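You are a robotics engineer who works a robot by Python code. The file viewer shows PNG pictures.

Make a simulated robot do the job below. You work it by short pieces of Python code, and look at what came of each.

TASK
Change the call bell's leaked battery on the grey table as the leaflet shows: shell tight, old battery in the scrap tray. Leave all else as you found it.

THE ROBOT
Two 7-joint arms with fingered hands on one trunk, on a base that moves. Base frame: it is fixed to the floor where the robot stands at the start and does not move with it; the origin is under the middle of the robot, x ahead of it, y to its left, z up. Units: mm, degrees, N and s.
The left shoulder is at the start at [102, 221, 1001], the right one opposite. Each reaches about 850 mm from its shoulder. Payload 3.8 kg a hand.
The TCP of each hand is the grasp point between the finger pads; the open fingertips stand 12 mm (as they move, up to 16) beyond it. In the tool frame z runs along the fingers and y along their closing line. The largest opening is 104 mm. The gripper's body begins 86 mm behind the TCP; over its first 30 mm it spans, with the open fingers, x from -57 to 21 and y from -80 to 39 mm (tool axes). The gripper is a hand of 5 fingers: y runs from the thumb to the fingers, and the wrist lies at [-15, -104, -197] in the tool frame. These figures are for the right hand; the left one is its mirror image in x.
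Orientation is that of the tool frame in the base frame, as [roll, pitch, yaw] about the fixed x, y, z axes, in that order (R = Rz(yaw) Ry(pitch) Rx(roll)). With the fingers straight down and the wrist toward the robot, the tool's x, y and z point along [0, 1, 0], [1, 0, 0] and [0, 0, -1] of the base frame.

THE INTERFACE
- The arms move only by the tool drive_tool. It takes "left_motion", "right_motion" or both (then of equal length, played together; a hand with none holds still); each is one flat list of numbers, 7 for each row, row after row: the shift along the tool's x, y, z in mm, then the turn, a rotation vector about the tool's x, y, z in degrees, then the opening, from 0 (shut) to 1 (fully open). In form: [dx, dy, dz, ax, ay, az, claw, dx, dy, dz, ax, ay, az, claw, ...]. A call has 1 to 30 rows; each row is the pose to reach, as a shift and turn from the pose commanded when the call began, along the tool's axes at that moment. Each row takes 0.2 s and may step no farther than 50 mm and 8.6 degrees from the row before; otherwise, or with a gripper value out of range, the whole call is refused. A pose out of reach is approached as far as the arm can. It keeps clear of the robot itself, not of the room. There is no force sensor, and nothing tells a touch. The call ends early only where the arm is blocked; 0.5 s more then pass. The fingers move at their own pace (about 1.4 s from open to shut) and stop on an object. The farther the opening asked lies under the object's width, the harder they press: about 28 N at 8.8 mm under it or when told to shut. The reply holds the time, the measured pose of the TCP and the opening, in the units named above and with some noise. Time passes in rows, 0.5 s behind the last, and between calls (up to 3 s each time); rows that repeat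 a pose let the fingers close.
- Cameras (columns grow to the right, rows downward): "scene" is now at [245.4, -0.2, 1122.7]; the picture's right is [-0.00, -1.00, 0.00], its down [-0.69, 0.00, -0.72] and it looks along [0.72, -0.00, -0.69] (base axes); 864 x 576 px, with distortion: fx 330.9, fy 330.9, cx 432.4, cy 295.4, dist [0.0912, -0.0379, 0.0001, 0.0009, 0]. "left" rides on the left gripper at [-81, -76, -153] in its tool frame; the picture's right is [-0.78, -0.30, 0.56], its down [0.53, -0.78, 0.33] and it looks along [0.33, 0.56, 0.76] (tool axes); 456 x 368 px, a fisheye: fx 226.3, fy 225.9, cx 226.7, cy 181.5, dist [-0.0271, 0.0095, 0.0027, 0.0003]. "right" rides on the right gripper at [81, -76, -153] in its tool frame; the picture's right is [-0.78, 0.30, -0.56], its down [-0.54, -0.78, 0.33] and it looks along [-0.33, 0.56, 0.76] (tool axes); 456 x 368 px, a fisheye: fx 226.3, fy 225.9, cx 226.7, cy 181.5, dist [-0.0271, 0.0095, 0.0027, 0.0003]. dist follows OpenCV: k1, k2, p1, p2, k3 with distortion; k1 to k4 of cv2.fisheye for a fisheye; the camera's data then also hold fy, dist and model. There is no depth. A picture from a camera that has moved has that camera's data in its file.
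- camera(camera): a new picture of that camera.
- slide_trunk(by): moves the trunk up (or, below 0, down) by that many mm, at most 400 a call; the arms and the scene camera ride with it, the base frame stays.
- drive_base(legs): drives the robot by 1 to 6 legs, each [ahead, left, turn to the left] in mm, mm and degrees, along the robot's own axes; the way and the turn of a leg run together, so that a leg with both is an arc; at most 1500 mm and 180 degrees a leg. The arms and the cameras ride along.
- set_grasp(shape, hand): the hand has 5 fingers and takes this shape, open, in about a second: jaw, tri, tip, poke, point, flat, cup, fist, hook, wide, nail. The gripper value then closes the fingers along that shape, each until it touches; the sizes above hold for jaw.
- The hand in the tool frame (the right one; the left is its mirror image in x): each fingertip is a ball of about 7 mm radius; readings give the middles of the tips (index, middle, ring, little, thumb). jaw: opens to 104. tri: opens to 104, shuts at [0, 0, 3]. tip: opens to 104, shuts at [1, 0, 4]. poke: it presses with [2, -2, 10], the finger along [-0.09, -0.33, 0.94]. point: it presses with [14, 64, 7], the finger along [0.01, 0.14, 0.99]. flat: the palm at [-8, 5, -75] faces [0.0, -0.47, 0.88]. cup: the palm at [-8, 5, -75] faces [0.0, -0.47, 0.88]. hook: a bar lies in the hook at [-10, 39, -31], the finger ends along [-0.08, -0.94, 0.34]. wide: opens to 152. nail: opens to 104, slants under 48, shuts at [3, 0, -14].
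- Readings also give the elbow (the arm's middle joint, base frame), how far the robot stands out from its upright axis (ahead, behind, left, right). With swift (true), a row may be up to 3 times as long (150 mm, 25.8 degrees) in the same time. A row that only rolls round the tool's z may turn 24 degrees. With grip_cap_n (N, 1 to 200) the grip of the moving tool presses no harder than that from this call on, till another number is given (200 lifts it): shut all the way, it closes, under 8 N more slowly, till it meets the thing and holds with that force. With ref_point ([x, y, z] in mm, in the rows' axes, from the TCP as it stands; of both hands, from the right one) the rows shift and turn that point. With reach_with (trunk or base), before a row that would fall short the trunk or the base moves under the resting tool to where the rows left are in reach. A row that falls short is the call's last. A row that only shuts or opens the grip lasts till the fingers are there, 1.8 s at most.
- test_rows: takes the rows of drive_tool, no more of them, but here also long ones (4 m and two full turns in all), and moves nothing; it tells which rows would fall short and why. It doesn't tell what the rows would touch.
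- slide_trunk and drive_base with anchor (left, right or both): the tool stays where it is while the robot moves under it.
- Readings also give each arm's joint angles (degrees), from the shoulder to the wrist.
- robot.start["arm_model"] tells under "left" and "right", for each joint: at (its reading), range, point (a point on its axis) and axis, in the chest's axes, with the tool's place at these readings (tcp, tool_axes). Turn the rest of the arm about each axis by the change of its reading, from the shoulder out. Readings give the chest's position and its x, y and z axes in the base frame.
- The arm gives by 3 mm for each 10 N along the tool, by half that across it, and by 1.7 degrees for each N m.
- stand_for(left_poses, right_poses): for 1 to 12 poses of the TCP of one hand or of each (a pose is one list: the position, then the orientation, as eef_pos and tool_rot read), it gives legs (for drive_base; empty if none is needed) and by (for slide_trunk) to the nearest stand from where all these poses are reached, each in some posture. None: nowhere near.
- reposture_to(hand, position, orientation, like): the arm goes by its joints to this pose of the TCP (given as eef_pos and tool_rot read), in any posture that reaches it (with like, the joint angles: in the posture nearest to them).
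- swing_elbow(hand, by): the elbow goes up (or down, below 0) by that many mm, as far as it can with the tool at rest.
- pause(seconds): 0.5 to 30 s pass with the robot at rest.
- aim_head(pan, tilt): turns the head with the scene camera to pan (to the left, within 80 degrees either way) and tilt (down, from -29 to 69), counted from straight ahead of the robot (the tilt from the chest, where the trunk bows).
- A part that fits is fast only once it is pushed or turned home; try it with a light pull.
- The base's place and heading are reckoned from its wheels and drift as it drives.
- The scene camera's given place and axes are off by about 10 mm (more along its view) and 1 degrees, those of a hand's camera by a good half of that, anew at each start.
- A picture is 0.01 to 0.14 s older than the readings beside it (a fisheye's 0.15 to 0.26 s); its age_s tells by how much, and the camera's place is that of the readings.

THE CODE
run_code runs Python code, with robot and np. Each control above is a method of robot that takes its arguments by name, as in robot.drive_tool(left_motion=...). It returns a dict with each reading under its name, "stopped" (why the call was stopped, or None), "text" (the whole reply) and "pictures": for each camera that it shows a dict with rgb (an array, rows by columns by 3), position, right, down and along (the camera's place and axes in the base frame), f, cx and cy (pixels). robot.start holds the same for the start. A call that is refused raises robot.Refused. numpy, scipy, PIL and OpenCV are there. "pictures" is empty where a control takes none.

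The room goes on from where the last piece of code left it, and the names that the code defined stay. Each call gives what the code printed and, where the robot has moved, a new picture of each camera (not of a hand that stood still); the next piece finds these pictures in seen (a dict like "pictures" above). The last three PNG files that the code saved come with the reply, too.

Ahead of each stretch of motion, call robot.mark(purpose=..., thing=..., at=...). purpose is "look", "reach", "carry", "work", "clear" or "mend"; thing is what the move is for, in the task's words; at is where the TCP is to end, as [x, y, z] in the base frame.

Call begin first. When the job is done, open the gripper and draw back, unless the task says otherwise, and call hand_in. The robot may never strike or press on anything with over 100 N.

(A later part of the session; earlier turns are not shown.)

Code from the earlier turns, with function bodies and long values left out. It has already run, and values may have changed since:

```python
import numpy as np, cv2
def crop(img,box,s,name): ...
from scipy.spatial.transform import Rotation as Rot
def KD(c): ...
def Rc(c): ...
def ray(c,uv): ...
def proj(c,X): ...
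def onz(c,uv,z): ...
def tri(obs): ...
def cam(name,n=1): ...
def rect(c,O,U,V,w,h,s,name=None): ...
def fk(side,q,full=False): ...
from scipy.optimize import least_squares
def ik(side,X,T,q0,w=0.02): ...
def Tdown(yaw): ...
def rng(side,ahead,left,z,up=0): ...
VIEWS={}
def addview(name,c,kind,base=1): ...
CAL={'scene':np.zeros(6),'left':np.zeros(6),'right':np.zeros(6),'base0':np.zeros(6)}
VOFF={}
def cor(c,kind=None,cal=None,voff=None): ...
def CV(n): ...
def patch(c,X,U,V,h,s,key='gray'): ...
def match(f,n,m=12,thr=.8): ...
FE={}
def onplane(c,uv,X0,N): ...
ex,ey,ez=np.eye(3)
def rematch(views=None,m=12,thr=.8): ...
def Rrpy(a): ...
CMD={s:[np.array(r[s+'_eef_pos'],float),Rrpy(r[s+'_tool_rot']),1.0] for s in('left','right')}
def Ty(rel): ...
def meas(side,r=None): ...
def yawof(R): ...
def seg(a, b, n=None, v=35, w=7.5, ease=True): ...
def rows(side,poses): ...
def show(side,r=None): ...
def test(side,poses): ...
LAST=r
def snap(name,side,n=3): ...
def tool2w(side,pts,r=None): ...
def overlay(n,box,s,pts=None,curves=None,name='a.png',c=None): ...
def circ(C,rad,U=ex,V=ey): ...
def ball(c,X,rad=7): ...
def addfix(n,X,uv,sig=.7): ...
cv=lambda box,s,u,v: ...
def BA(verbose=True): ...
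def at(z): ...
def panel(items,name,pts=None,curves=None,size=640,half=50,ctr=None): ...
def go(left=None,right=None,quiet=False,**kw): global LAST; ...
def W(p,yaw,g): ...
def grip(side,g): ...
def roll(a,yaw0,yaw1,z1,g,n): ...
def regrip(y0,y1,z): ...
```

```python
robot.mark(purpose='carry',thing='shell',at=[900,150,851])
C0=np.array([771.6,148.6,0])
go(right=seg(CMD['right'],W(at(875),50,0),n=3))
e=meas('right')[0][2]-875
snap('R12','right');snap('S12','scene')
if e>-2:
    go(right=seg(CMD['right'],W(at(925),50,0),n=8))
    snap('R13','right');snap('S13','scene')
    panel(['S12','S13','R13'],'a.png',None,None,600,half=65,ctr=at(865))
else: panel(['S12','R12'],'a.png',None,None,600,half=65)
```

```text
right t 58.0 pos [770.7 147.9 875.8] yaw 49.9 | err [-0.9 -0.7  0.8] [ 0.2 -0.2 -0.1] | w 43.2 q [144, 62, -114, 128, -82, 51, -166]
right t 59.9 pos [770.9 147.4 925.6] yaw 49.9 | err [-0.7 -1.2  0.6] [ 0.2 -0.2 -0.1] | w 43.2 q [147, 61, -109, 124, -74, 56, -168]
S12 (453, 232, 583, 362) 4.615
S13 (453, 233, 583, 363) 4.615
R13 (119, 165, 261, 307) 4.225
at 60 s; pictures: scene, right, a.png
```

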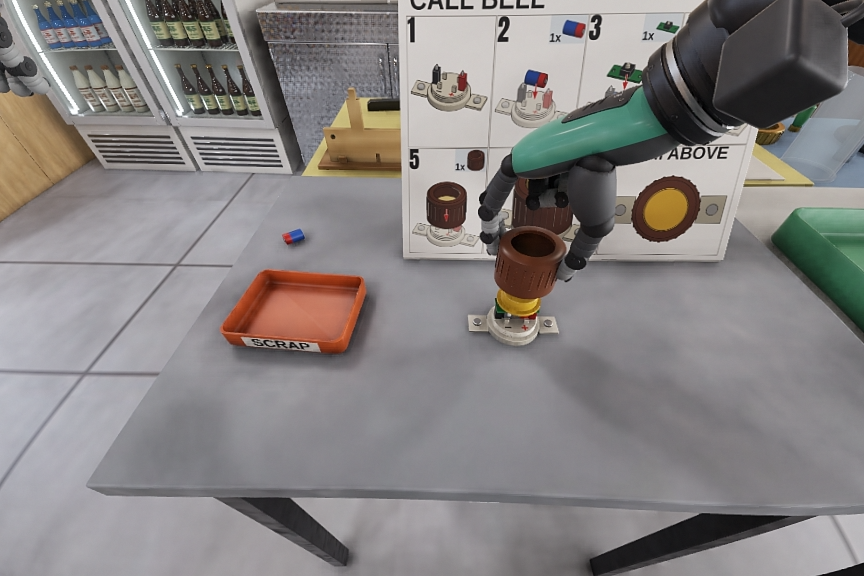

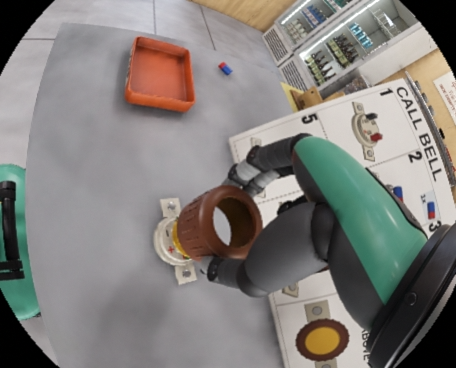

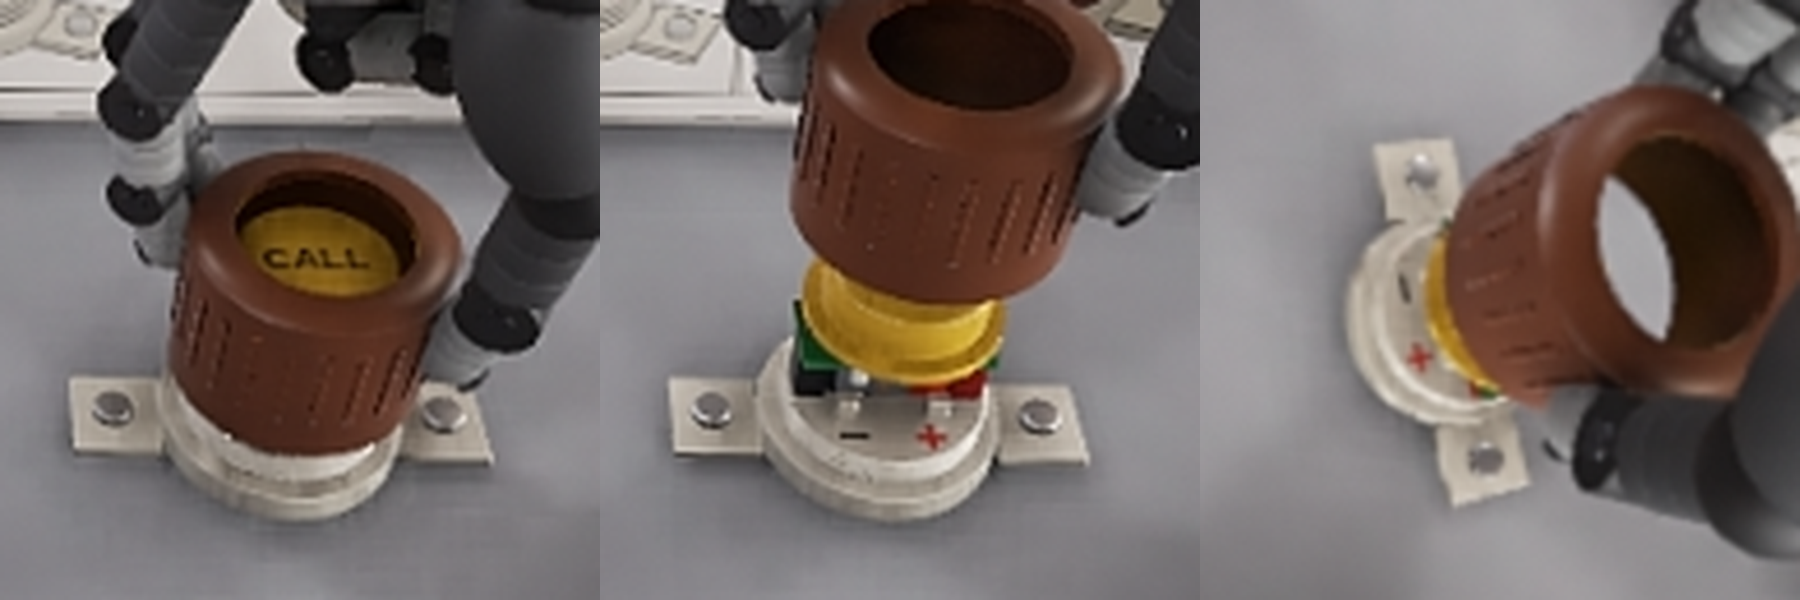

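```python
from scipy.interpolate import PchipInterpolator
def spline(side,wps,n,start=None):
    # smooth path through waypoints [p,yaw,opening], z straight down
    s=start or CMD[side]; A=np.array([np.r_[s[0],yawof(s[1]),s[2]]]+[np.r_[w[0],w[1],w[2]] for w in wps])
    d=np.linalg.norm(np.diff(A[:,:3],axis=0),axis=1); d=np.maximum(d,np.abs(np.diff(A[:,3]))*5)+8; u=np.r_[0,np.cumsum(d)]/d.sum()
    f=PchipInterpolator(u,A); t=np.arange(1,n+1)/n; t=.45*t+.55*(3*t*t-2*t**3); Q=f(t)
    st=np.diff(np.r_[A[:1],Q],axis=0); mx=np.linalg.norm(st[:,:3],axis=1).max(),np.abs(st[:,3]).max()
    if mx[0]>48 or mx[1]>8.4: return spline(side,wps,n+1,start)
    return [W(q[:3],q[3],q[4]) for q in Q]
SH=np.array([905,160.,0])
go(right=spline('right',[([835,153,926],38,0),([897,159,900],24,0),(SH+[0,0,862],20,0)],9))
snap('R14','right');snap('S14','scene')
rematch([n for n in VIEWS if n[1:].rstrip('ag').isdigit() and int(n[1:].rstrip('ag'))>=5 and n in('R5','R6','R7','R11','R13','R14','S14','S13')],m=6)
crop(VIEWS['S14']['rgb'],(455,255,575,355),10,'a.png')
crop(VIEWS['R14']['rgb'],(0,0,456,368),3,'b.png')
```

```text
right t 62.2 pos [905.5 160.8 859. ] yaw 19.9 | err [ 0.5  0.8 -3. ] [-0.   0.1 -0.1] | w 43.0 q [142, 84, -114, 132, -99, 62, -149]
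at 62 s; pictures: scene, right, a.png, b.png
```

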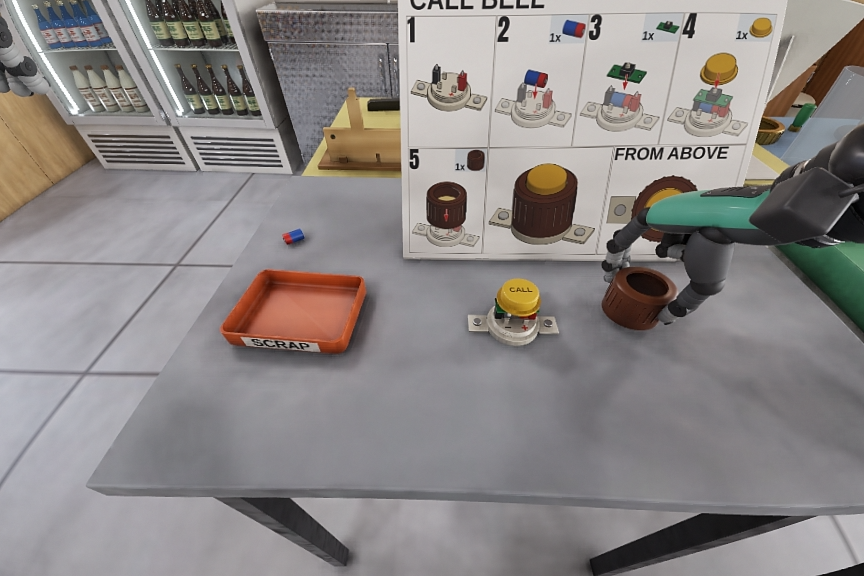

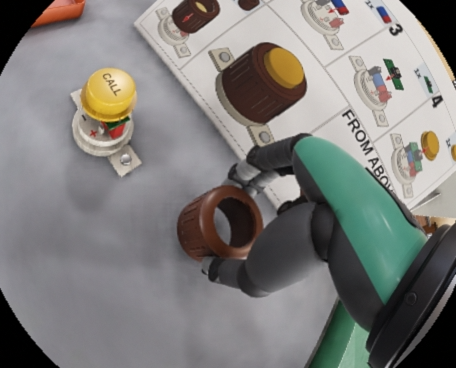

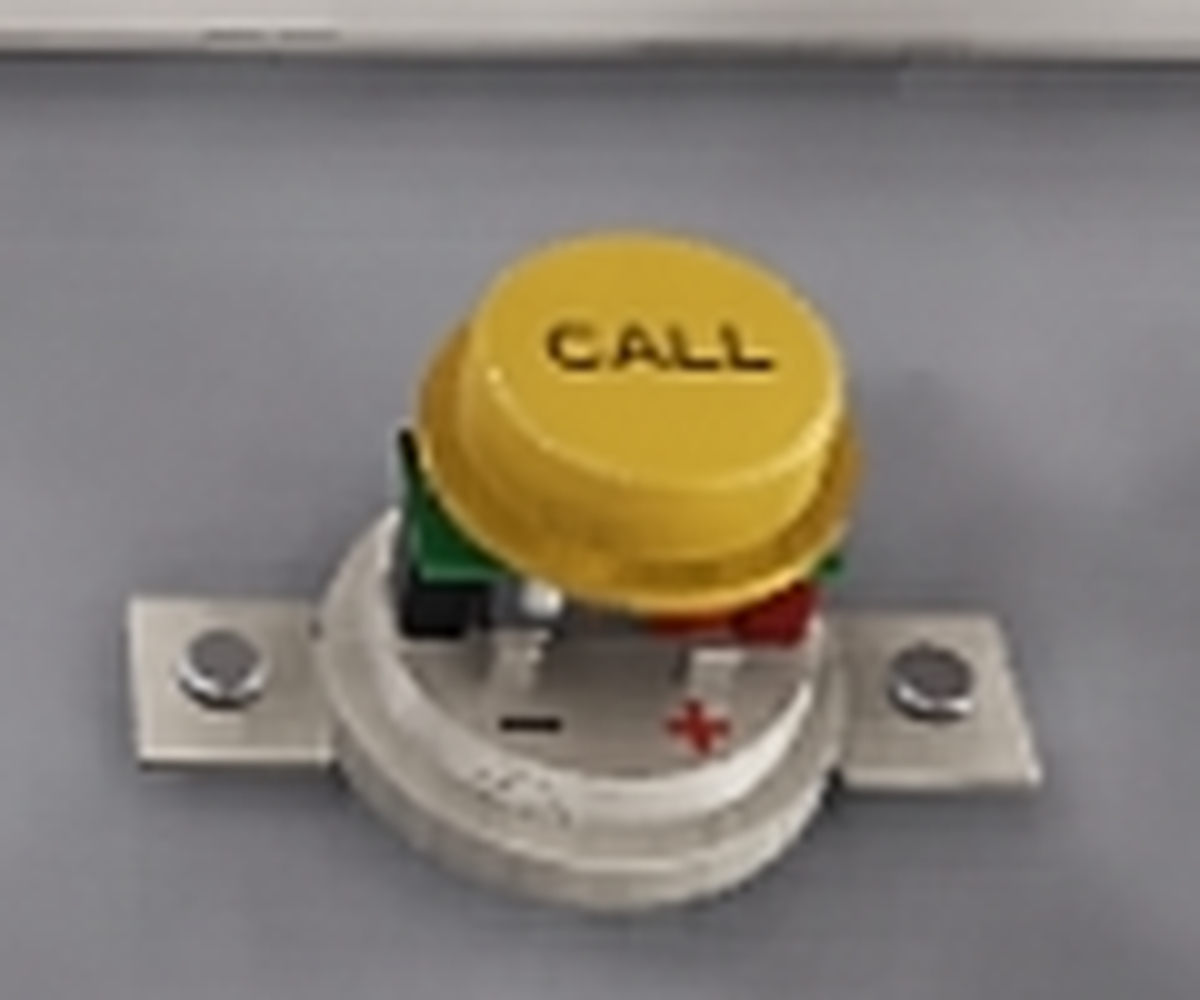

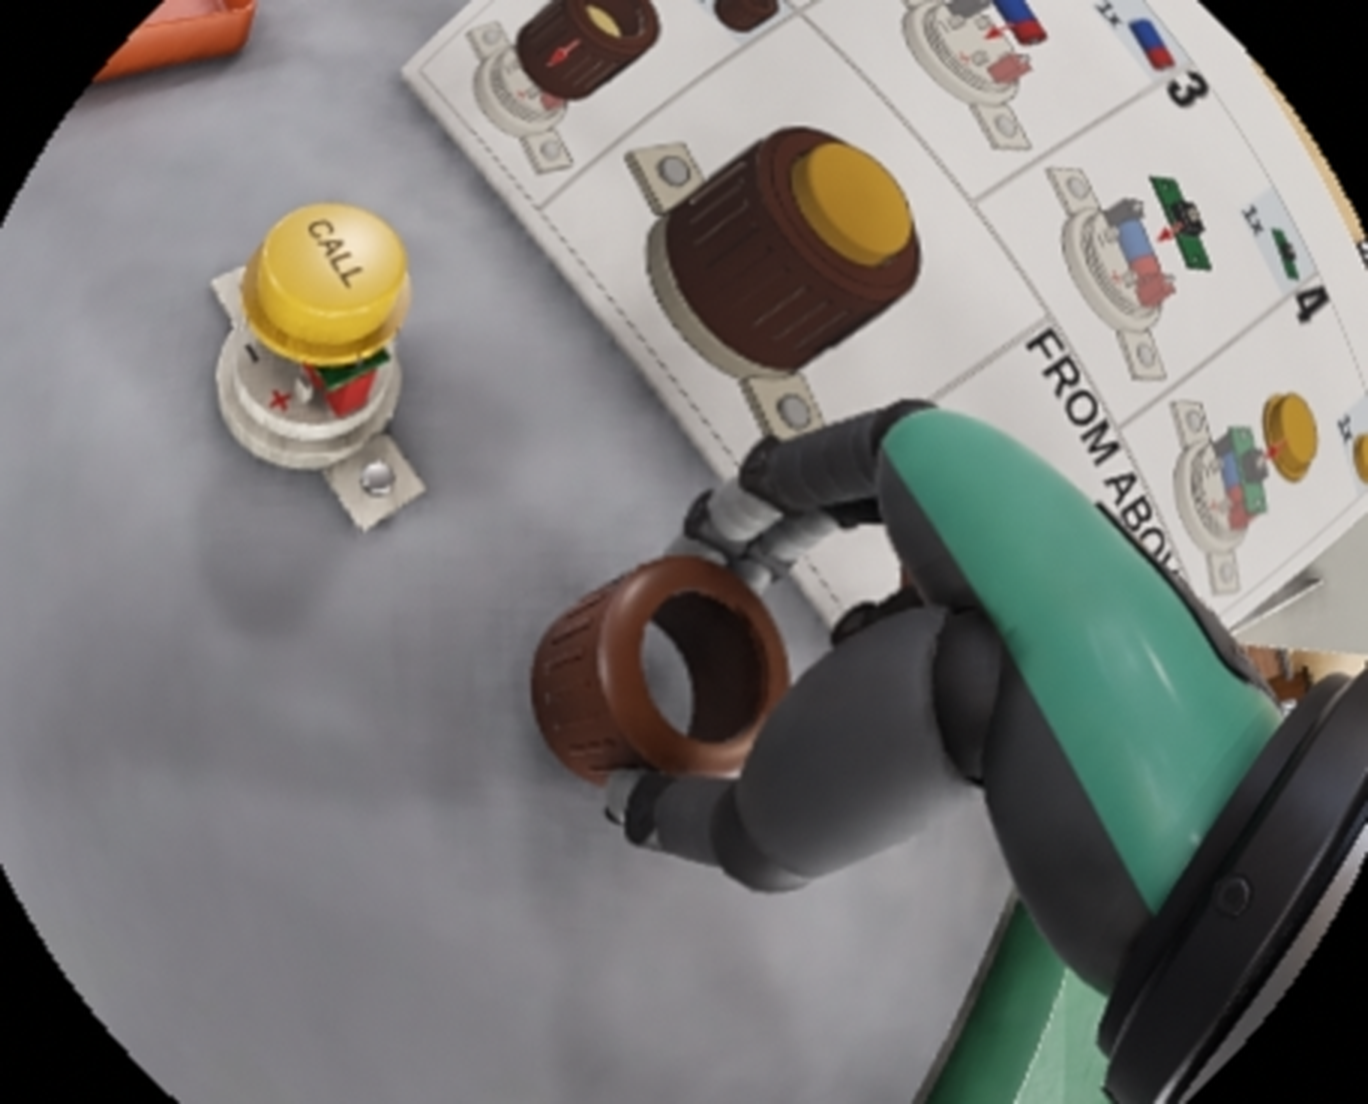

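```python
def cam(name,n=1):
    global LAST
    rs=[robot.camera(camera=name) for i in range(n)]; cs=[x['pictures'][name] for x in rs]
    if 'right_eef_pos' in rs[-1]: LAST=rs[-1]
    c=dict(cs[-1]); c['rgb']=np.mean([x['rgb'].astype(float) for x in cs],0).round().astype(np.uint8)
    for k in ['position','right','down','along']: c[k]=np.mean([x[k] for x in cs],0)
    return c
cam('right');show('right')
go(right=seg(CMD['right'],W(SH+[0,0,850.5],20,0),n=3))
snap('R15','right');snap('S15','scene');show('right')
b=(455,255)
FE['scrL']['obs']['S14']=cv(b,10,224,666);FE['scrR']['obs']['S14']=cv(b,10,932,680)
FE['scrR']['obs']['R14']=cv((0,0),3,377,479)
FE['plus']=dict(manual=True,X=at(836),obs={'S14':cv(b,10,697,729),'R14':cv((0,0),3,280,400),'R13':cv((119,165),4.225,1420-1200,357)})
FE['minus']=dict(manual=True,X=at(836),obs={'S14':cv(b,10,531,724),'R14':cv((0,0),3,252,353),'R13':cv((119,165),4.225,1406-1200,290)})
FE['scrL']['obs']['R13']=cv((119,165),4.225,222,175);FE['scrR']['obs']['R13']=cv((119,165),4.225,286,458)
FE['scrL']['obs']['R7']=cv((147,152),3.947,181,152);FE['scrL']['obs']['R6']=cv((146,151),3.947,97,401)
FE['call2']=dict(manual=True,X=at(878),obs={'S14':cv(b,10,655,360),'R14':cv((0,0),3,335,258)})
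FE['tabRn']=dict(manual=True,X=at(824),obs={'S14':cv(b,10,1040,780),'R14':cv((0,0),3,365,529)})
FE['tabRf']=dict(manual=True,X=at(824),obs={'S14':cv(b,10,995,618),'R14':cv((0,0),3,425,489)})
import time;t0=time.time();BA();print(time.time()-t0)
print({n:np.round(v,2).tolist() for n,v in VOFF.items()})
```

```text
right t 62.2 pos [905.5 160.8 859. ] yaw 19.9 | err [ 0.5  0.8 -3. ] [-0.   0.1 -0.1] | w 43.0 q [142, 84, -114, 132, -99, 62, -149]
right t 63.1 pos [905.2 159.1 849.7] yaw 19.9 | err [ 0.2 -0.9 -0.8] [-0.1 -0.  -0.1] | w 43.0 q [141, 84, -114, 132, -100, 61, -149]
right t 63.1 pos [905.2 159.1 849.7] yaw 19.9 | err [ 0.2 -0.9 -0.8] [-0.1 -0.  -0.1] | w 43.0 q [141, 84, -114, 132, -100, 61, -149]
scene [9.99, -0.11, -10.09, 0.48, -0.01, 0.2] [0.69, 0.58, 0.71, 0.08, 0.1, 0.08]
left [-8.19, -2.78, -10.37, -0.08, 0.26, 0.66] [1.16, 0.99, 1.02, 0.13, 0.11, 0.11]
right [0.72, 0.91, 11.7, -0.0, 0.35, -0.21] [0.36, 0.34, 0.44, 0.09, 0.07, 0.08]
base0 [0.59, 10.01, -0.04, 0.03, 0.0, -2.52] [0.82, 0.89, 0.38, 0.05, 0.05, 0.1]
{'S0': (21, 0.15, 0.9), 'L0': (21, 0.09, 0.9), 'R0': (2, 0.34, 0.6), 'S2': (23, 0.13, 0.3), 'L2': (6, 0.22, 0.3), 'R2': (16, 0.15, 1.1), 'R3': (17, 0.1, 0.5), 'R4': (12, 0.34, 2.1), 'S4': (12, 0.15, 1.2), 'R5': (2, 2.09, 2.5), 'R6': (10, 0.44, 0.8), 'R7': (6, 0.64, 1.0), 'R11': (4, 0.63, 0.8), 'R13': (10, 2.42, 2.7), 'S13': (12, 0.06, 1.0), 'R14': (11, 0.2, 0.5), 'S14': (24, 0.09, 0.4)}
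fix [[0.5, -0.3], [-0.8, -0.4], [1.1, -0.6], [-1.0, -1.0], [-2.1, -0.2], [-0.1, -1.1]]
call [771.3 148.  877.8] [0.3 0.3 0.7] 7
scrL [731.2 149.5 825.8] [0.3 0.3 0.7] 11
scrR [811.3 145.9 825.9] [0.3 0.5 0.9] 5
batt [478.3 311.9 828.4] [0.7 0.9 0.8] 5
plus [779.4 131.1 837. ] [0.4 0.6 1. ] 3
minus [761.6 131.9 837.1] [0.4 0.6 1. ] 3
call2 [770.7 147.1 877.8] [0.4 0.6 0.8] 2
tabRn [820.9 134.2 823.2] [0.4 0.6 1.2] 2
tabRf [821.7 156.5 824.5] [0.4 0.8 1.2] 2
14.385889291763306
{'S0': [0.09, 0.04, -0.08, 0.0, 0.01, 0.02], 'L0': [-0.11, -0.0, 0.09, -0.02, -0.03, -0.01], 'R0': [0.01, 0.02, 0.03, -0.01, 0.01, -0.0], 'S2': [-0.06, 0.02, 0.01, -0.0, 0.0, -0.01], 'L2': [0.1, -0.0, -0.09, 0.02, 0.04, 0.02], 'R2': [0.3, 0.13, 0.08, -0.02, 0.05, -0.01], 'R3': [-0.03, -0.2, 0.06, 0.05, -0.0, -0.02], 'R4': [0.09, 0.11, 0.06, -0.01, 0.01, -0.04], 'S4': [0.01, -0.05, 0.01, 0.0, -0.0, -0.0], 'R5': [0.03, -0.17, -0.06, 0.02, -0.0, 0.01], 'R6': [-0.38, 0.21, -0.08, -0.06, -0.04, 0.02], 'R7': [0.19, 0.44, 0.07, -0.07, 0.02, 0.09], 'R11': [0.06, -0.36, -0.17, 0.06, 0.03, -0.05], 'R13': [-0.41, 0.24, 0.08, -0.03, -0.1, 0.02], 'S13': [-0.0, -0.01, 0.02, 0.0, -0.0, -0.01], 'R14': [0.14, -0.41, -0.07, 0.06, 0.03, -0.02], 'S14': [-0.03, -0.0, 0.03, -0.0, -0.0, 0.0]}
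at 63 s; pictures: scene, right
```

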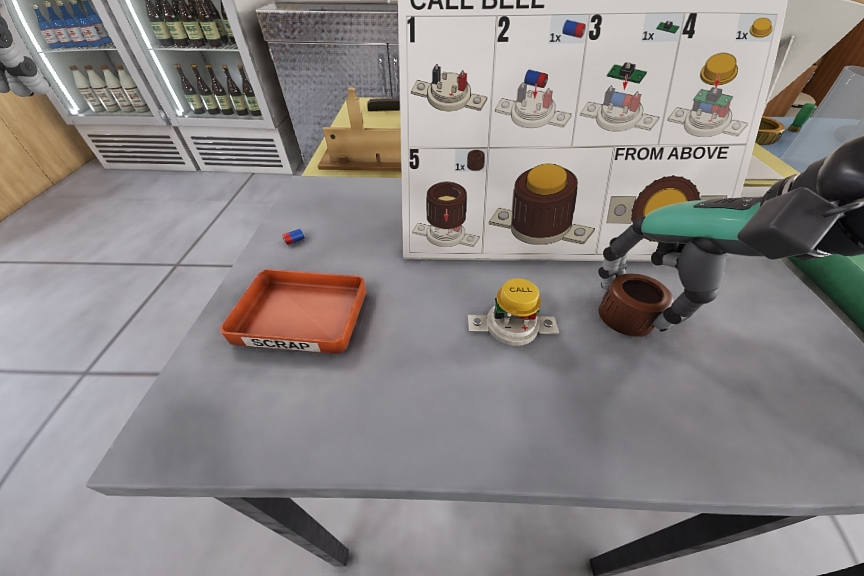

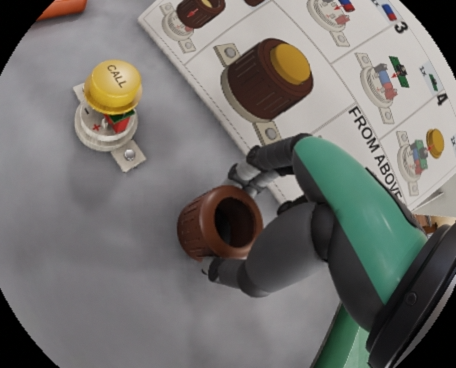

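```python
rr=robot.camera(camera='right'); print(rr.keys(), rr['text'])
snap('R15','right');snap('S15','scene')
VS=np.array([.5,.5,.5,.08,.08,.08])
for n in('R5','R6','R7','R11','R13'):
    for f in FE.values(): f['obs'].pop(n,None)
rematch(['R15','S15'],m=6); BA()
C0=np.array([771.2,147.7,0]); Cb=FE['call2']['X']
atb=lambda z:np.array([Cb[0],Cb[1],z])
cs=[circ(atb(877.8),19),circ(atb(865),19),circ(atb(865),23),circ(atb(862),23),circ(at(837),24),circ(at(829),28.5)]
panel(['S15','R15'],'a.png',None,cs,800,half=45)
panel(['S15','R15'],'b.png',None,None,800,half=45)
```

```text
dict_keys(['stopped', 'text', 'taken', 'pictures']) taken
scene [11.54, -0.28, -9.25, 0.4, -0.17, 0.08] [0.93, 0.72, 1.13, 0.1, 0.13, 0.12]
left [-7.06, -2.73, -9.36, -0.15, 0.24, 0.55] [1.55, 1.29, 1.29, 0.16, 0.14, 0.15]
right [1.35, 0.59, 12.66, 0.07, 0.25, -0.46] [0.53, 0.52, 0.65, 0.12, 0.12, 0.12]
base0 [1.21, 9.97, -0.01, 0.01, -0.0, -2.51] [1.23, 1.38, 0.43, 0.05, 0.05, 0.12]
{'S0': (21, 0.1, 0.8), 'L0': (21, 0.09, 0.9), 'R0': (2, 0.33, 0.5), 'S2': (23, 0.11, 0.3), 'L2': (6, 0.18, 0.3), 'R2': (16, 0.14, 1.0), 'R3': (17, 0.07, 0.4), 'R4': (12, 0.22, 1.5), 'S4': (12, 0.12, 1.0), 'S13': (12, 0.06, 1.1), 'R14': (11, 0.1, 0.2), 'S14': (24, 0.06, 0.4), 'R15': (5, 0.11, 0.2), 'S15': (17, 0.03, 0.3)}
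fix [[0.0, -0.5], [-0.9, -0.3], [0.6, -0.8], [-0.4, -0.6], [-1.5, 0.3], [-0.3, -0.4]]
call [771.8 148.4 877.1] [0.4 0.4 0.7] 7
scrL [731.7 150.  824.8] [0.4 0.5 0.8] 8
scrR [811.7 146.3 825.4] [0.4 0.6 1. ] 4
batt [478.4 311.5 827.6] [1.1 1.1 0.9] 5
plus [780.  131.3 836.7] [0.5 0.7 1.1] 2
minus [762.2 132.  836.7] [0.5 0.7 1.1] 2
call2 [771.1 147.5 877.3] [0.5 0.7 0.9] 2
tabRn [821.3 134.8 822.6] [0.5 0.7 1.3] 2
tabRf [822.1 157.1 823.9] [0.5 0.8 1.3] 2
S15 (471, 262, 559, 350) 9.091
R15 (48, 37, 170, 159) 6.557
S15 (471, 262, 559, 350) 9.091
R15 (48, 37, 170, 159) 6.557
at 63 s; pictures: a.png, b.png
```

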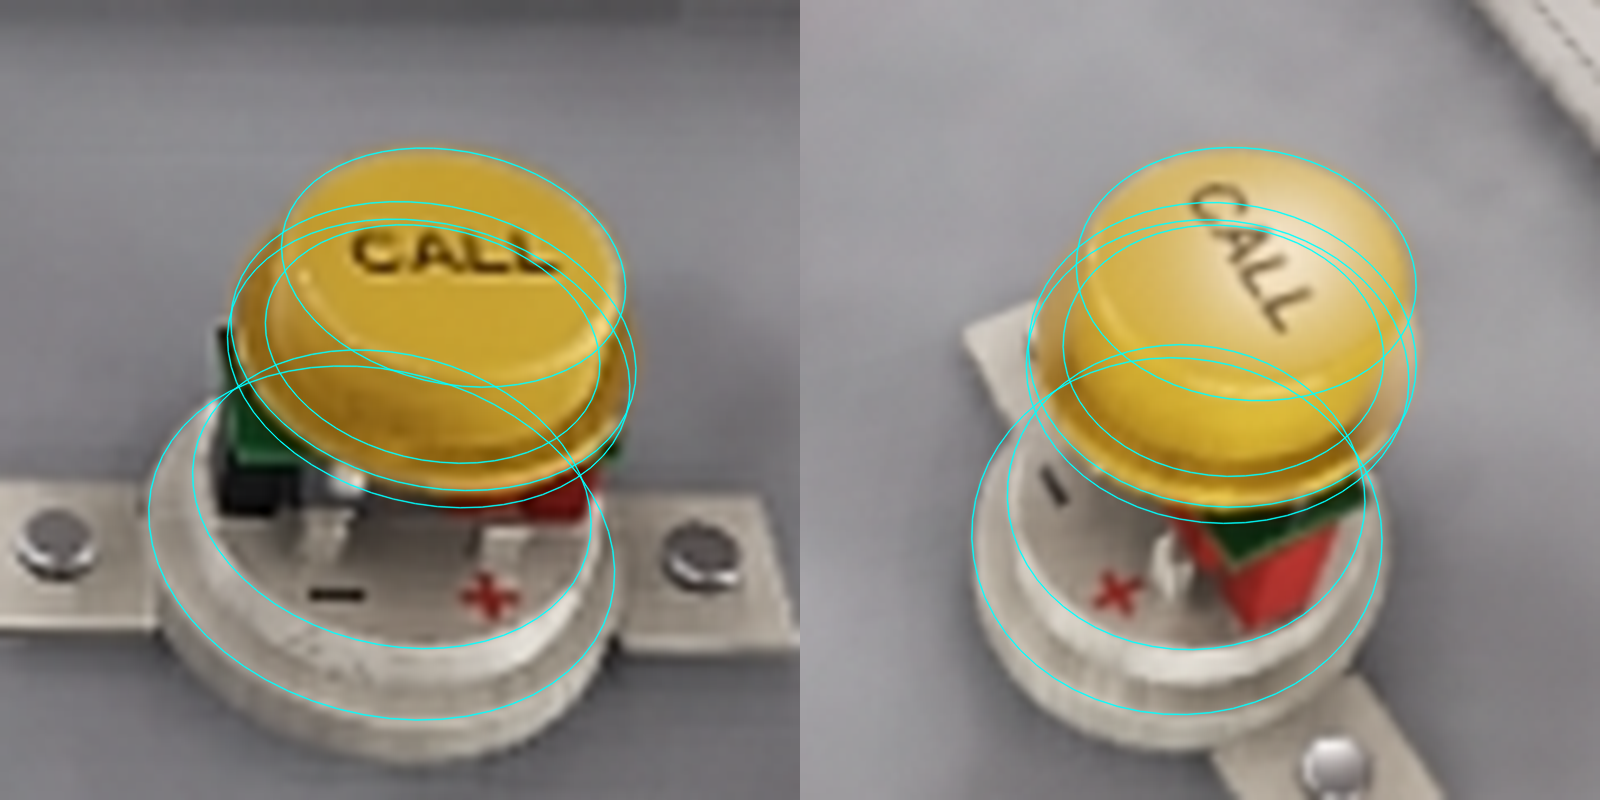

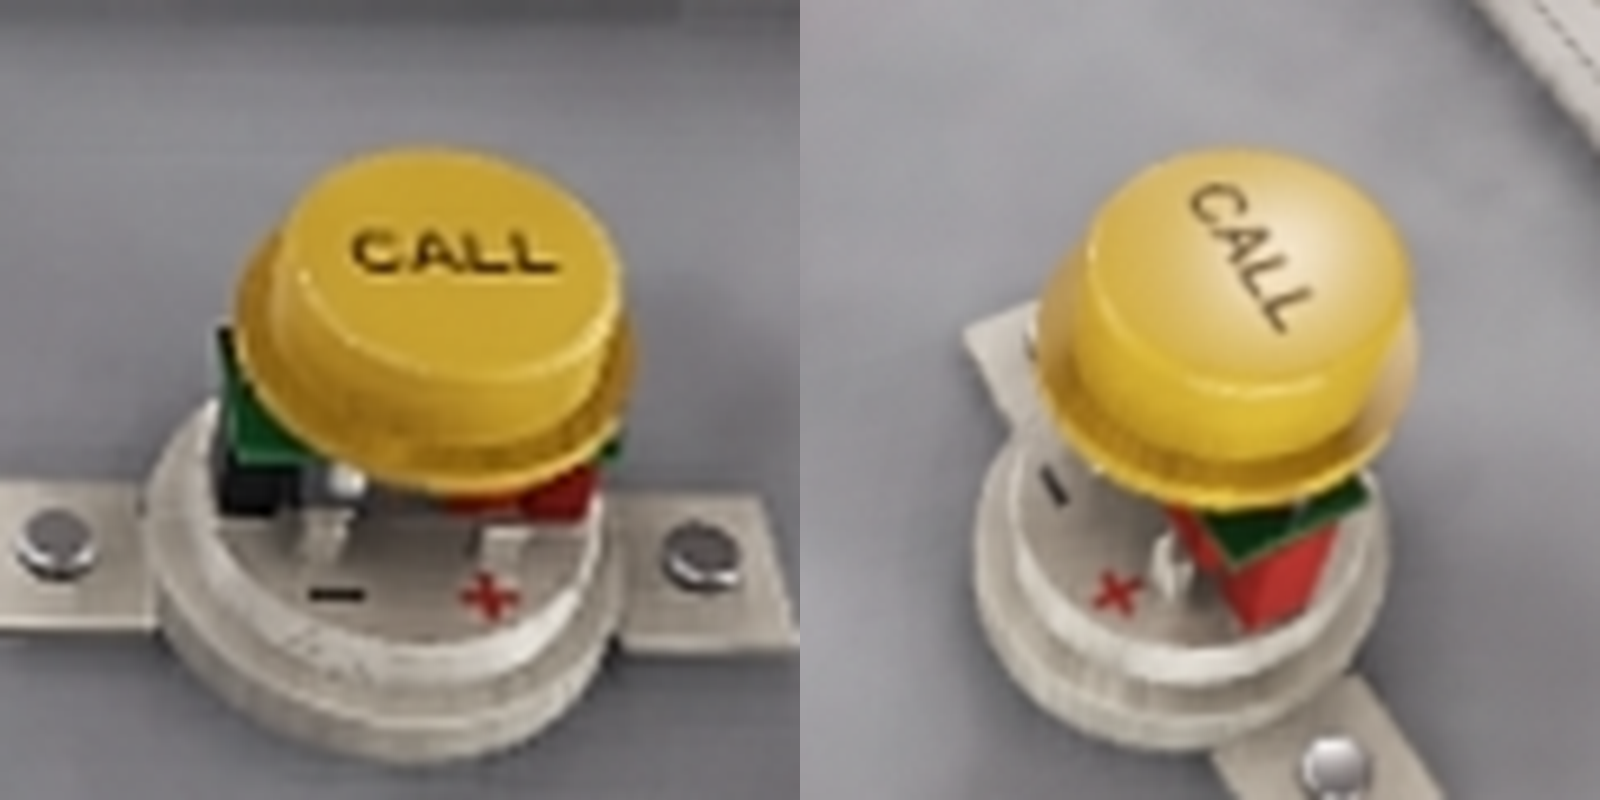

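```python
robot.mark(purpose='clear',thing='shell',at=[900,159,890])
go(right=grip('right',.72),quiet=True)
robot.mark(purpose='reach',thing='button',at=[771.1,147.6,876.5])
Cb=np.array([771.2,147.7,0])
go(right=spline('right',[(SH+[-2,0,882],20,.72),([865,156,905],23,.68),(atb(905)+[14,1,0],29,.58),(atb(888),30,.55)],10)+[W(atb(888),30,.55)])
snap('R16','right');snap('S16','scene')
tips=tool2w('right',LAST['right_fingertips'])
print(LAST['right_fingertips'])
panel(['S16','R16'],'a.png',tips[[0,1,4]],[circ(atb(877.5),18.5)],800,half=55,ctr=atb(875))
```

```text
right t 67.4 pos [770.3 148.1 886.7] yaw 29.7 | err [-0.9  0.4 -1.3] [ 0.1 -0.  -0.3] | w 57.1 q [144, 60, -110, 132, -96, 59, -135]
[[8.9, 36.1, 3.8], [-8.3, 35.7, 3.5], [-25.0, -6.9, -55.0], [-36.0, -8.2, -62.2], [0.2, -35.6, 2.7]]
S16 (463, 236, 575, 348) 7.143
R16 (143, 156, 291, 304) 5.405
at 67 s; pictures: scene, right, a.png
```

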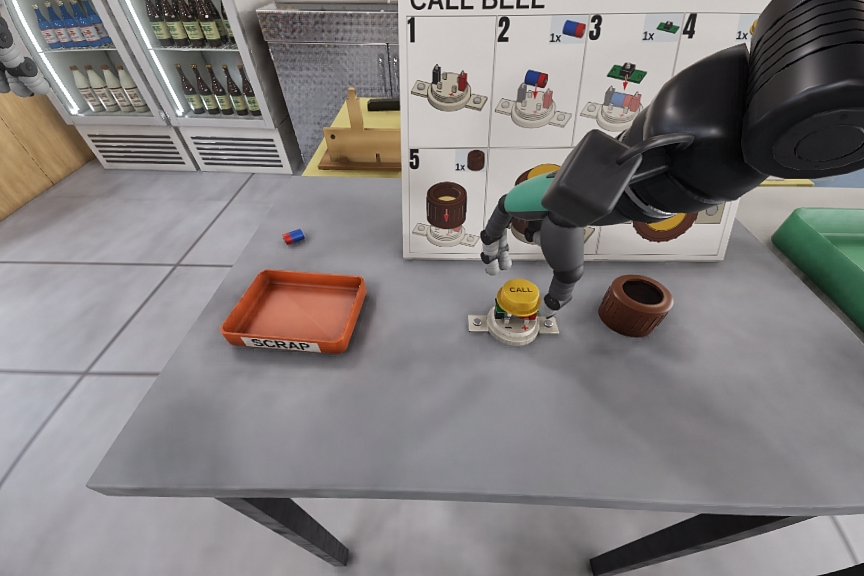

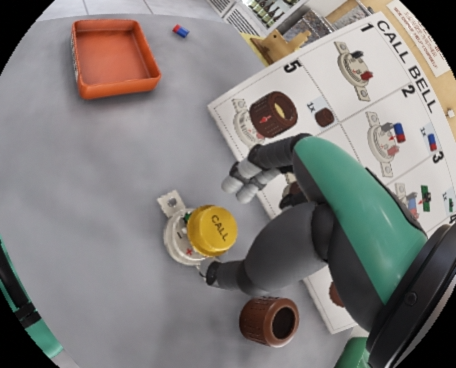

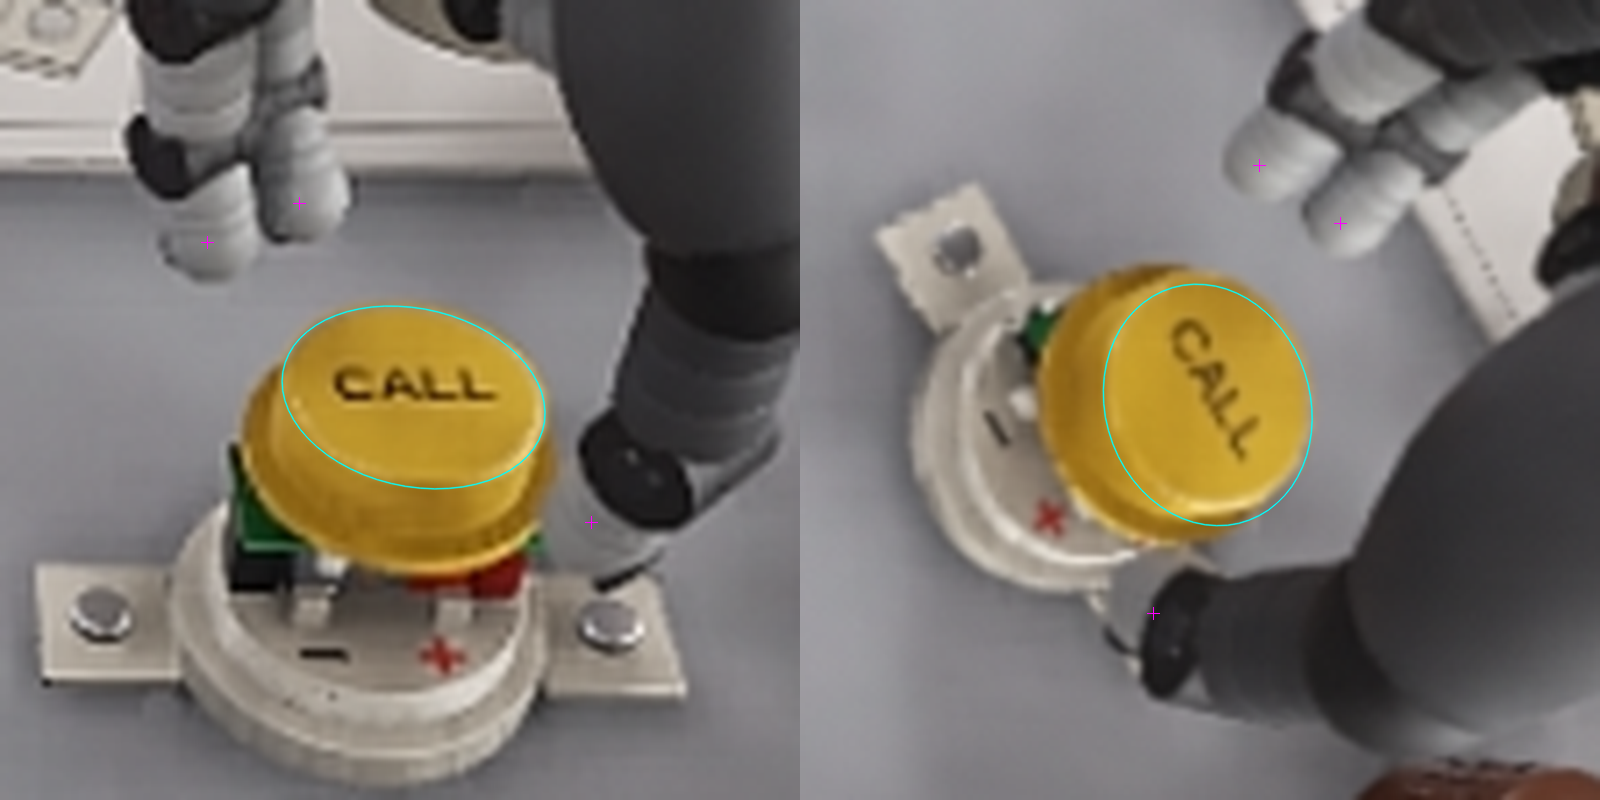

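```python
for n,c in VIEWS.items():
    if 'tcp' in c: print(n,c['Rt'].T@(c['position']-c['tcp']),np.round(np.degrees(Rot.from_matrix((VIEWS['R3']['Rt'].T@Rc(VIEWS['R3'])).T@c['Rt'].T@Rc(c)).as_rotvec()),2).tolist(),c['age_s'])
for i in range(3):
    c=robot.camera(camera='right')['pictures']['right']; print(c['position'],c['along'].tolist(),c['age_s'])
print(VIEWS['R16']['position'],seen['right']['position'])
snap('R17','right');snap('S17','scene')
panel(['S17','R17'],'a.png',tips[[0,1,4]],[circ(atb(877.5),18.5)],800,half=55,ctr=atb(875))
```

```text
R3 [  81.2  -76.9 -154.3] [-0.0, -0.0, 0.0] 0.208
R4 [  79.8  -77.6 -151.6] [0.24, 0.03, -0.11] 0.193
R5 [  80.8  -77.7 -152.7] [0.07, -0.06, 0.07] 0.184
R5g [  80.6  -77.8 -152.8] [0.1, -0.09, 0.06] 0.201
R6 [  80.9  -76.1 -151.9] [0.22, -0.06, -0.09] 0.186
R7 [  81.4  -75.8 -153.1] [0.13, 0.01, -0.24] 0.204
R8 [  80.6  -76.6 -153.2] [0.08, 0.07, -0.08] 0.192
R9 [  81.4  -76.9 -152.2] [0.11, -0.15, -0.07] 0.198
R10a [  81.4  -76.6 -152.6] [0.11, 0.07, -0.08] 0.202
R10 [  80.3  -76.7 -152.1] [0.03, 0.02, -0.2] 0.186
R11 [  79.5  -75.4 -152.1] [0.1, -0.06, -0.1] 0.192
R12 [  79.6  -75.9 -151.9] [0.02, -0.05, -0.07] 0.21
R13 [  80.   -75.1 -153.2] [0.16, -0.03, -0.09] 0.211
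R14 [  81.9  -77.1 -152.8] [-0.01, -0.01, -0.11] 0.213
R15 [  81.9  -76.7 -152.6] [0.13, -0.11, -0.09] 0.18
R16 [  82.1  -75.8 -152.3] [0.12, 0.05, -0.23] 0.199
[ 736.5   41.2 1038.7] [0.0155, 0.6511, -0.7589] 0.199
[ 736.5   41.2 1038.7] [0.0155, 0.6511, -0.7589] 0.199
[ 736.5   41.2 1038.7] [0.0155, 0.6511, -0.7589] 0.199
[ 736.5   41.2 1038.7] [ 736.5   41.2 1038.7]
S17 (463, 236, 575, 348) 7.143
R17 (143, 156, 291, 304) 5.405
at 67 s; pictures: a.png
```

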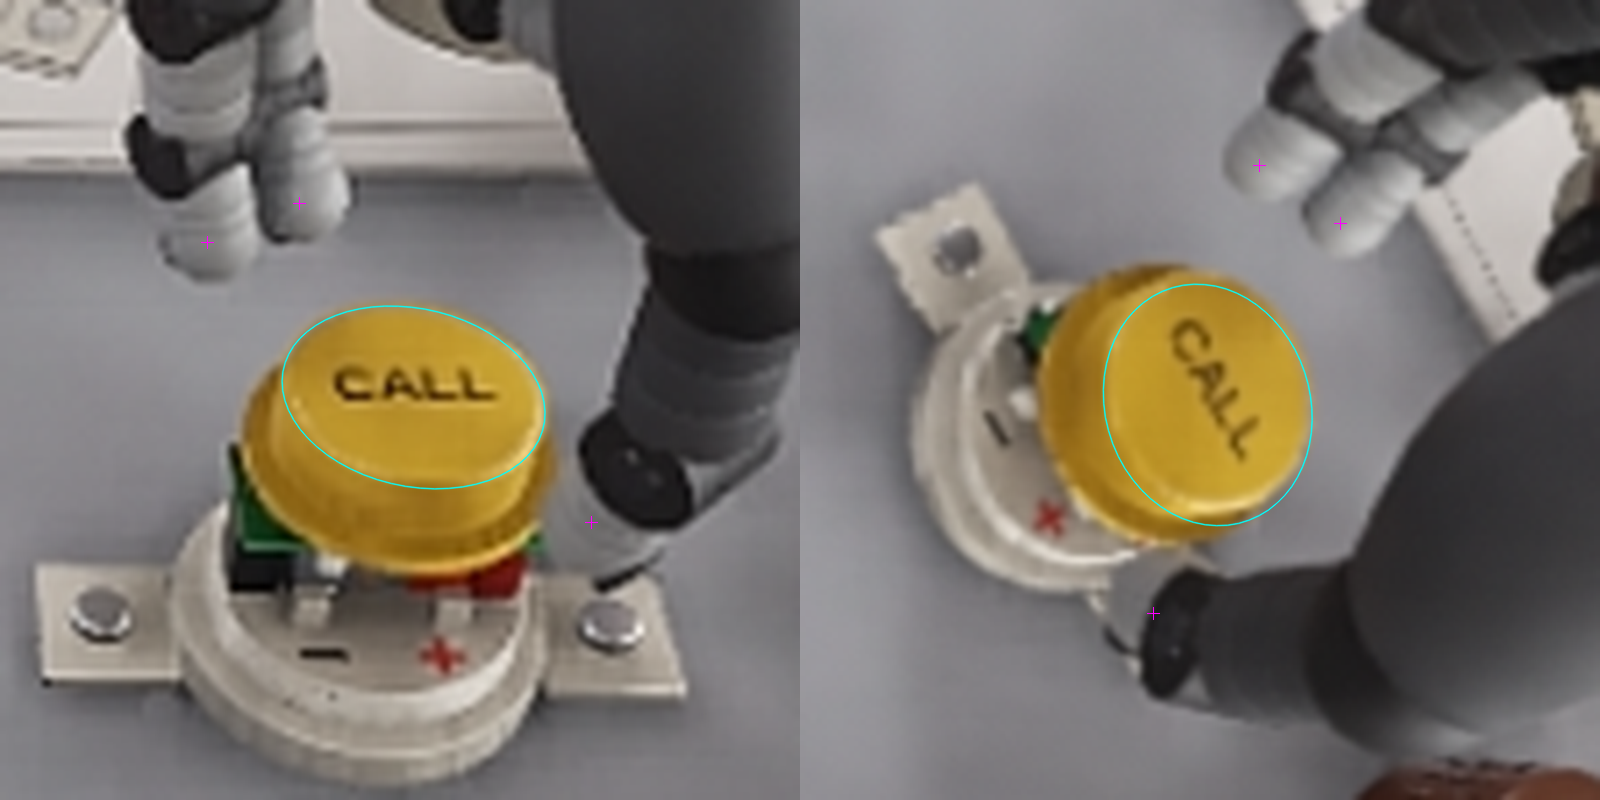

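```python
# planar patches on the base for automatic matching
for k,h in (('plus',5.5),('minus',5.5),('scrL',12),('scrR',12)):
    f=FE[k]; 
for k,h in (('plus',5),('minus',5)):
    FE[k].update(ref='S14',uv=np.array(FE[k]['obs']['S14']),U=ex,V=ey,h=h,s=4,sg=.6,manual=False,sig=.3)
def locate(n,sig=(1.5,1.5,1.5,.2,.2,.2),m=6,extra=(),verbose=True,keep=False):
    VOFF[n]=np.zeros(6)
    for it in range(2):
        Xs=[e[0] for e in extra];us=[e[1] for e in extra];ws=[2]*len(extra);ks=['x']*len(extra)
        for k,f in FE.items():
            if f.get('manual'): continue
            o=match(f,n,m if k.startswith('lf') else 4,.85)
            if o is not None:
                Xs.append(f['X']);us.append(o);ws.append(3.);ks.append(k)
                if keep: f['obs'][n]=o
        if not Xs: print('no features'); return
        Xs=np.array(Xs);us=np.array(us);ws=np.array(ws)[:,None]
        def res(v):
            e=((proj(cor(VIEWS[n],voff=v),Xs).reshape(-1,2)-us)*ws).ravel(); return np.r_[np.sign(e)*np.sqrt(4*np.log1p(e*e/4)),v/np.array(sig)]
        s=least_squares(res,VOFF[n]); VOFF[n]=s.x
    e=proj(CV(n),Xs).reshape(-1,2)-us
    if verbose: print(n,'voff',np.round(s.x,2).tolist(),'n',len(Xs),[k for k in ks if not k.startswith('lf')],'res %.2f max %.2f'%(np.median(np.hypot(*e.T)),np.hypot(*e.T).max()))
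def handeye(side):
    vs=[c for c in VIEWS.values() if c['kind']==side and 'tcp' in c]
    t=np.mean([c['Rt'].T@(c['position']-c['tcp']) for c in vs],0); M=Rot.from_matrix([c['Rt'].T@Rc(c) for c in vs]).mean().as_matrix()
    e=CAL[side]; return t+M@e[:3],M@Rot.from_rotvec(np.radians(e[3:])).as_matrix()
def truetcp(n):
    c=CV(n); t,M=handeye(c['kind']); R=Rc(c)@M.T; return c['position']-R@t,R
for n in ('R5','R6','R7','R11','R13','R14','R15','R16'):
    locate(n); p,R=truetcp(n); print('   true',p,'%.2f'%yawof(R),'read',VIEWS[n]['tcp'],'%.2f'%yawof(VIEWS[n]['Rt']),'diff',p-VIEWS[n]['tcp'])
locate('S16')
```

```text
R5 voff [-0.72, -1.25, -0.77, 0.08, -0.06, 0.01] n 2 [] res 0.05 max 0.07
   true [770.9 150.8 857.9] -99.97 read [771.4 148.9 857.4] -99.90 diff [-0.5  1.9  0.5]
R6 voff [-2.06, 0.16, -0.51, -0.22, 0.08, 0.22] n 9 [] res 0.20 max 0.61
   true [769.  149.7 857.5] -55.05 read [770.6 148.9 859.1] -54.80 diff [-1.6  0.8 -1.6]
R7 voff [0.27, 2.2, 0.26, -0.07, -0.02, 0.28] n 4 [] res 0.13 max 0.24
   true [772.  146.7 858.3] 45.07 read [770.6 146.6 858.5] 45.20 diff [ 1.4  0.1 -0.2]
R11 voff [-0.51, 0.42, -1.14, 0.02, 0.04, 0.0] n 4 [] res 0.16 max 0.21
   true [770.7 146.8 866.6] 49.91 read [770.2 146.2 866.6] 49.90 diff [ 0.5  0.6 -0. ]
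R13 voff [-2.73, 2.07, 1.44, -0.04, -0.34, 0.07] n 7 ['plus', 'minus'] res 0.23 max 0.72
   true [770.9 146.7 922.4] 49.97 read [770.9 147.4 925.6] 49.90 diff [ 0.  -0.7 -3.2]
R14 voff [0.36, -0.47, -0.33, -0.05, -0.06, 0.02] n 7 ['plus', 'minus'] res 0.13 max 0.19
   true [904.9 159.7 859.6] 19.82 read [905.5 160.8 859. ] 19.90 diff [-0.6 -1.1  0.6]
R15 voff [0.61, -0.24, -1.18, -0.02, 0.04, -0.01] n 7 ['plus', 'minus'] res 0.09 max 0.20
   true [904.3 158.3 850.9] 19.92 read [905.2 159.1 849.7] 19.90 diff [-0.9 -0.8  1.2]
R16 voff [-0.15, 1.04, -2.17, -0.08, 0.03, -0.08] n 10 ['plus', 'minus'] res 0.15 max 0.97
   true [770.1 146.4 887.8] 29.79 read [770.3 148.1 886.7] 29.70 diff [-0.2 -1.7  1.1]
S16 voff [-0.13, 0.0, 0.09, 0.0, 0.01, 0.0] n 11 ['plus', 'minus'] res 0.03 max 0.09
at 67 s; pictures: none, as the robot has not moved
```

```python
def snap(name,side,n=1):
    c=cam(side,n); 
    if side!='scene': c['tcp'],c['Rt']=meas(side); c['cmd']=[np.array(CMD[side][0]),CMD[side][1]]
    addview(name,c,side); return VIEWS[name]
for n,(p,y) in dict(R3=((790,172,970),-50),R4=((763,144,925),-100),R5=((771.6,148.4,858),-100),R14=((905,160,862),20),R15=((905,160,850.5),20),R16=((771.2,147.7,888),30)).items(): VIEWS[n]['cmd']=[np.array(p,float),Ty(y)]
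Cb=np.array([771.6,147.9,0])
go(right=seg(CMD['right'],W(atb(876.5),30,.5),n=3))
go(right=grip('right',0),grip_cap_n=12)
print(LAST['right_fingertips'])
snap('R18','right');snap('S18','scene')
robot.mark(purpose='carry',thing='button',at=[870,55,835])
go(right=seg(CMD['right'],W(atb(884),30,0),n=4))
print(LAST['right_fingertips'])
snap('R19','right');snap('S19','scene')
panel(['S18','R18'],'a.png',None,None,800,half=50,ctr=atb(865))
panel(['S19','R19'],'b.png',None,None,800,half=50,ctr=atb(865))
```

```text
right t 68.3 pos [770.5 146.9 876.7] yaw 29.9 | err [-1.1 -1.   0.2] [ 0.2 -0.2 -0.1] | w 52.4 q [143, 60, -111, 132, -98, 58, -134]
right t 69.7 pos [770.5 146.7 877.2] yaw 29.8 | err [-1.1 -1.2  0.7] [ 0.1 -0.  -0.2] | w 27.6 q [143, 60, -111, 132, -98, 58, -134]
[[9.0, 19.4, 3.2], [-7.4, 21.2, 3.8], [-24.5, -7.2, -57.7], [-35.6, -8.1, -64.0], [-1.1, -23.6, 3.2]]
right t 71.0 pos [771.5 147.1 884.7] yaw 29.8 | err [-0.1 -0.8  0.7] [ 0.1 -0.  -0.2] | w 27.8 q [144, 60, -110, 132, -96, 59, -134]
[[9.0, 19.4, 3.2], [-8.4, 20.6, 4.2], [-25.8, -4.5, -65.0], [-36.5, -6.3, -70.5], [-1.1, -23.6, 3.2]]
S18 (468, 248, 568, 348) 8.0
R18 (150, 160, 284, 294) 5.97
S19 (468, 248, 568, 348) 8.0
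R19 (150, 167, 278, 295) 6.25
at 71 s; pictures: scene, right, a.png, b.png
```

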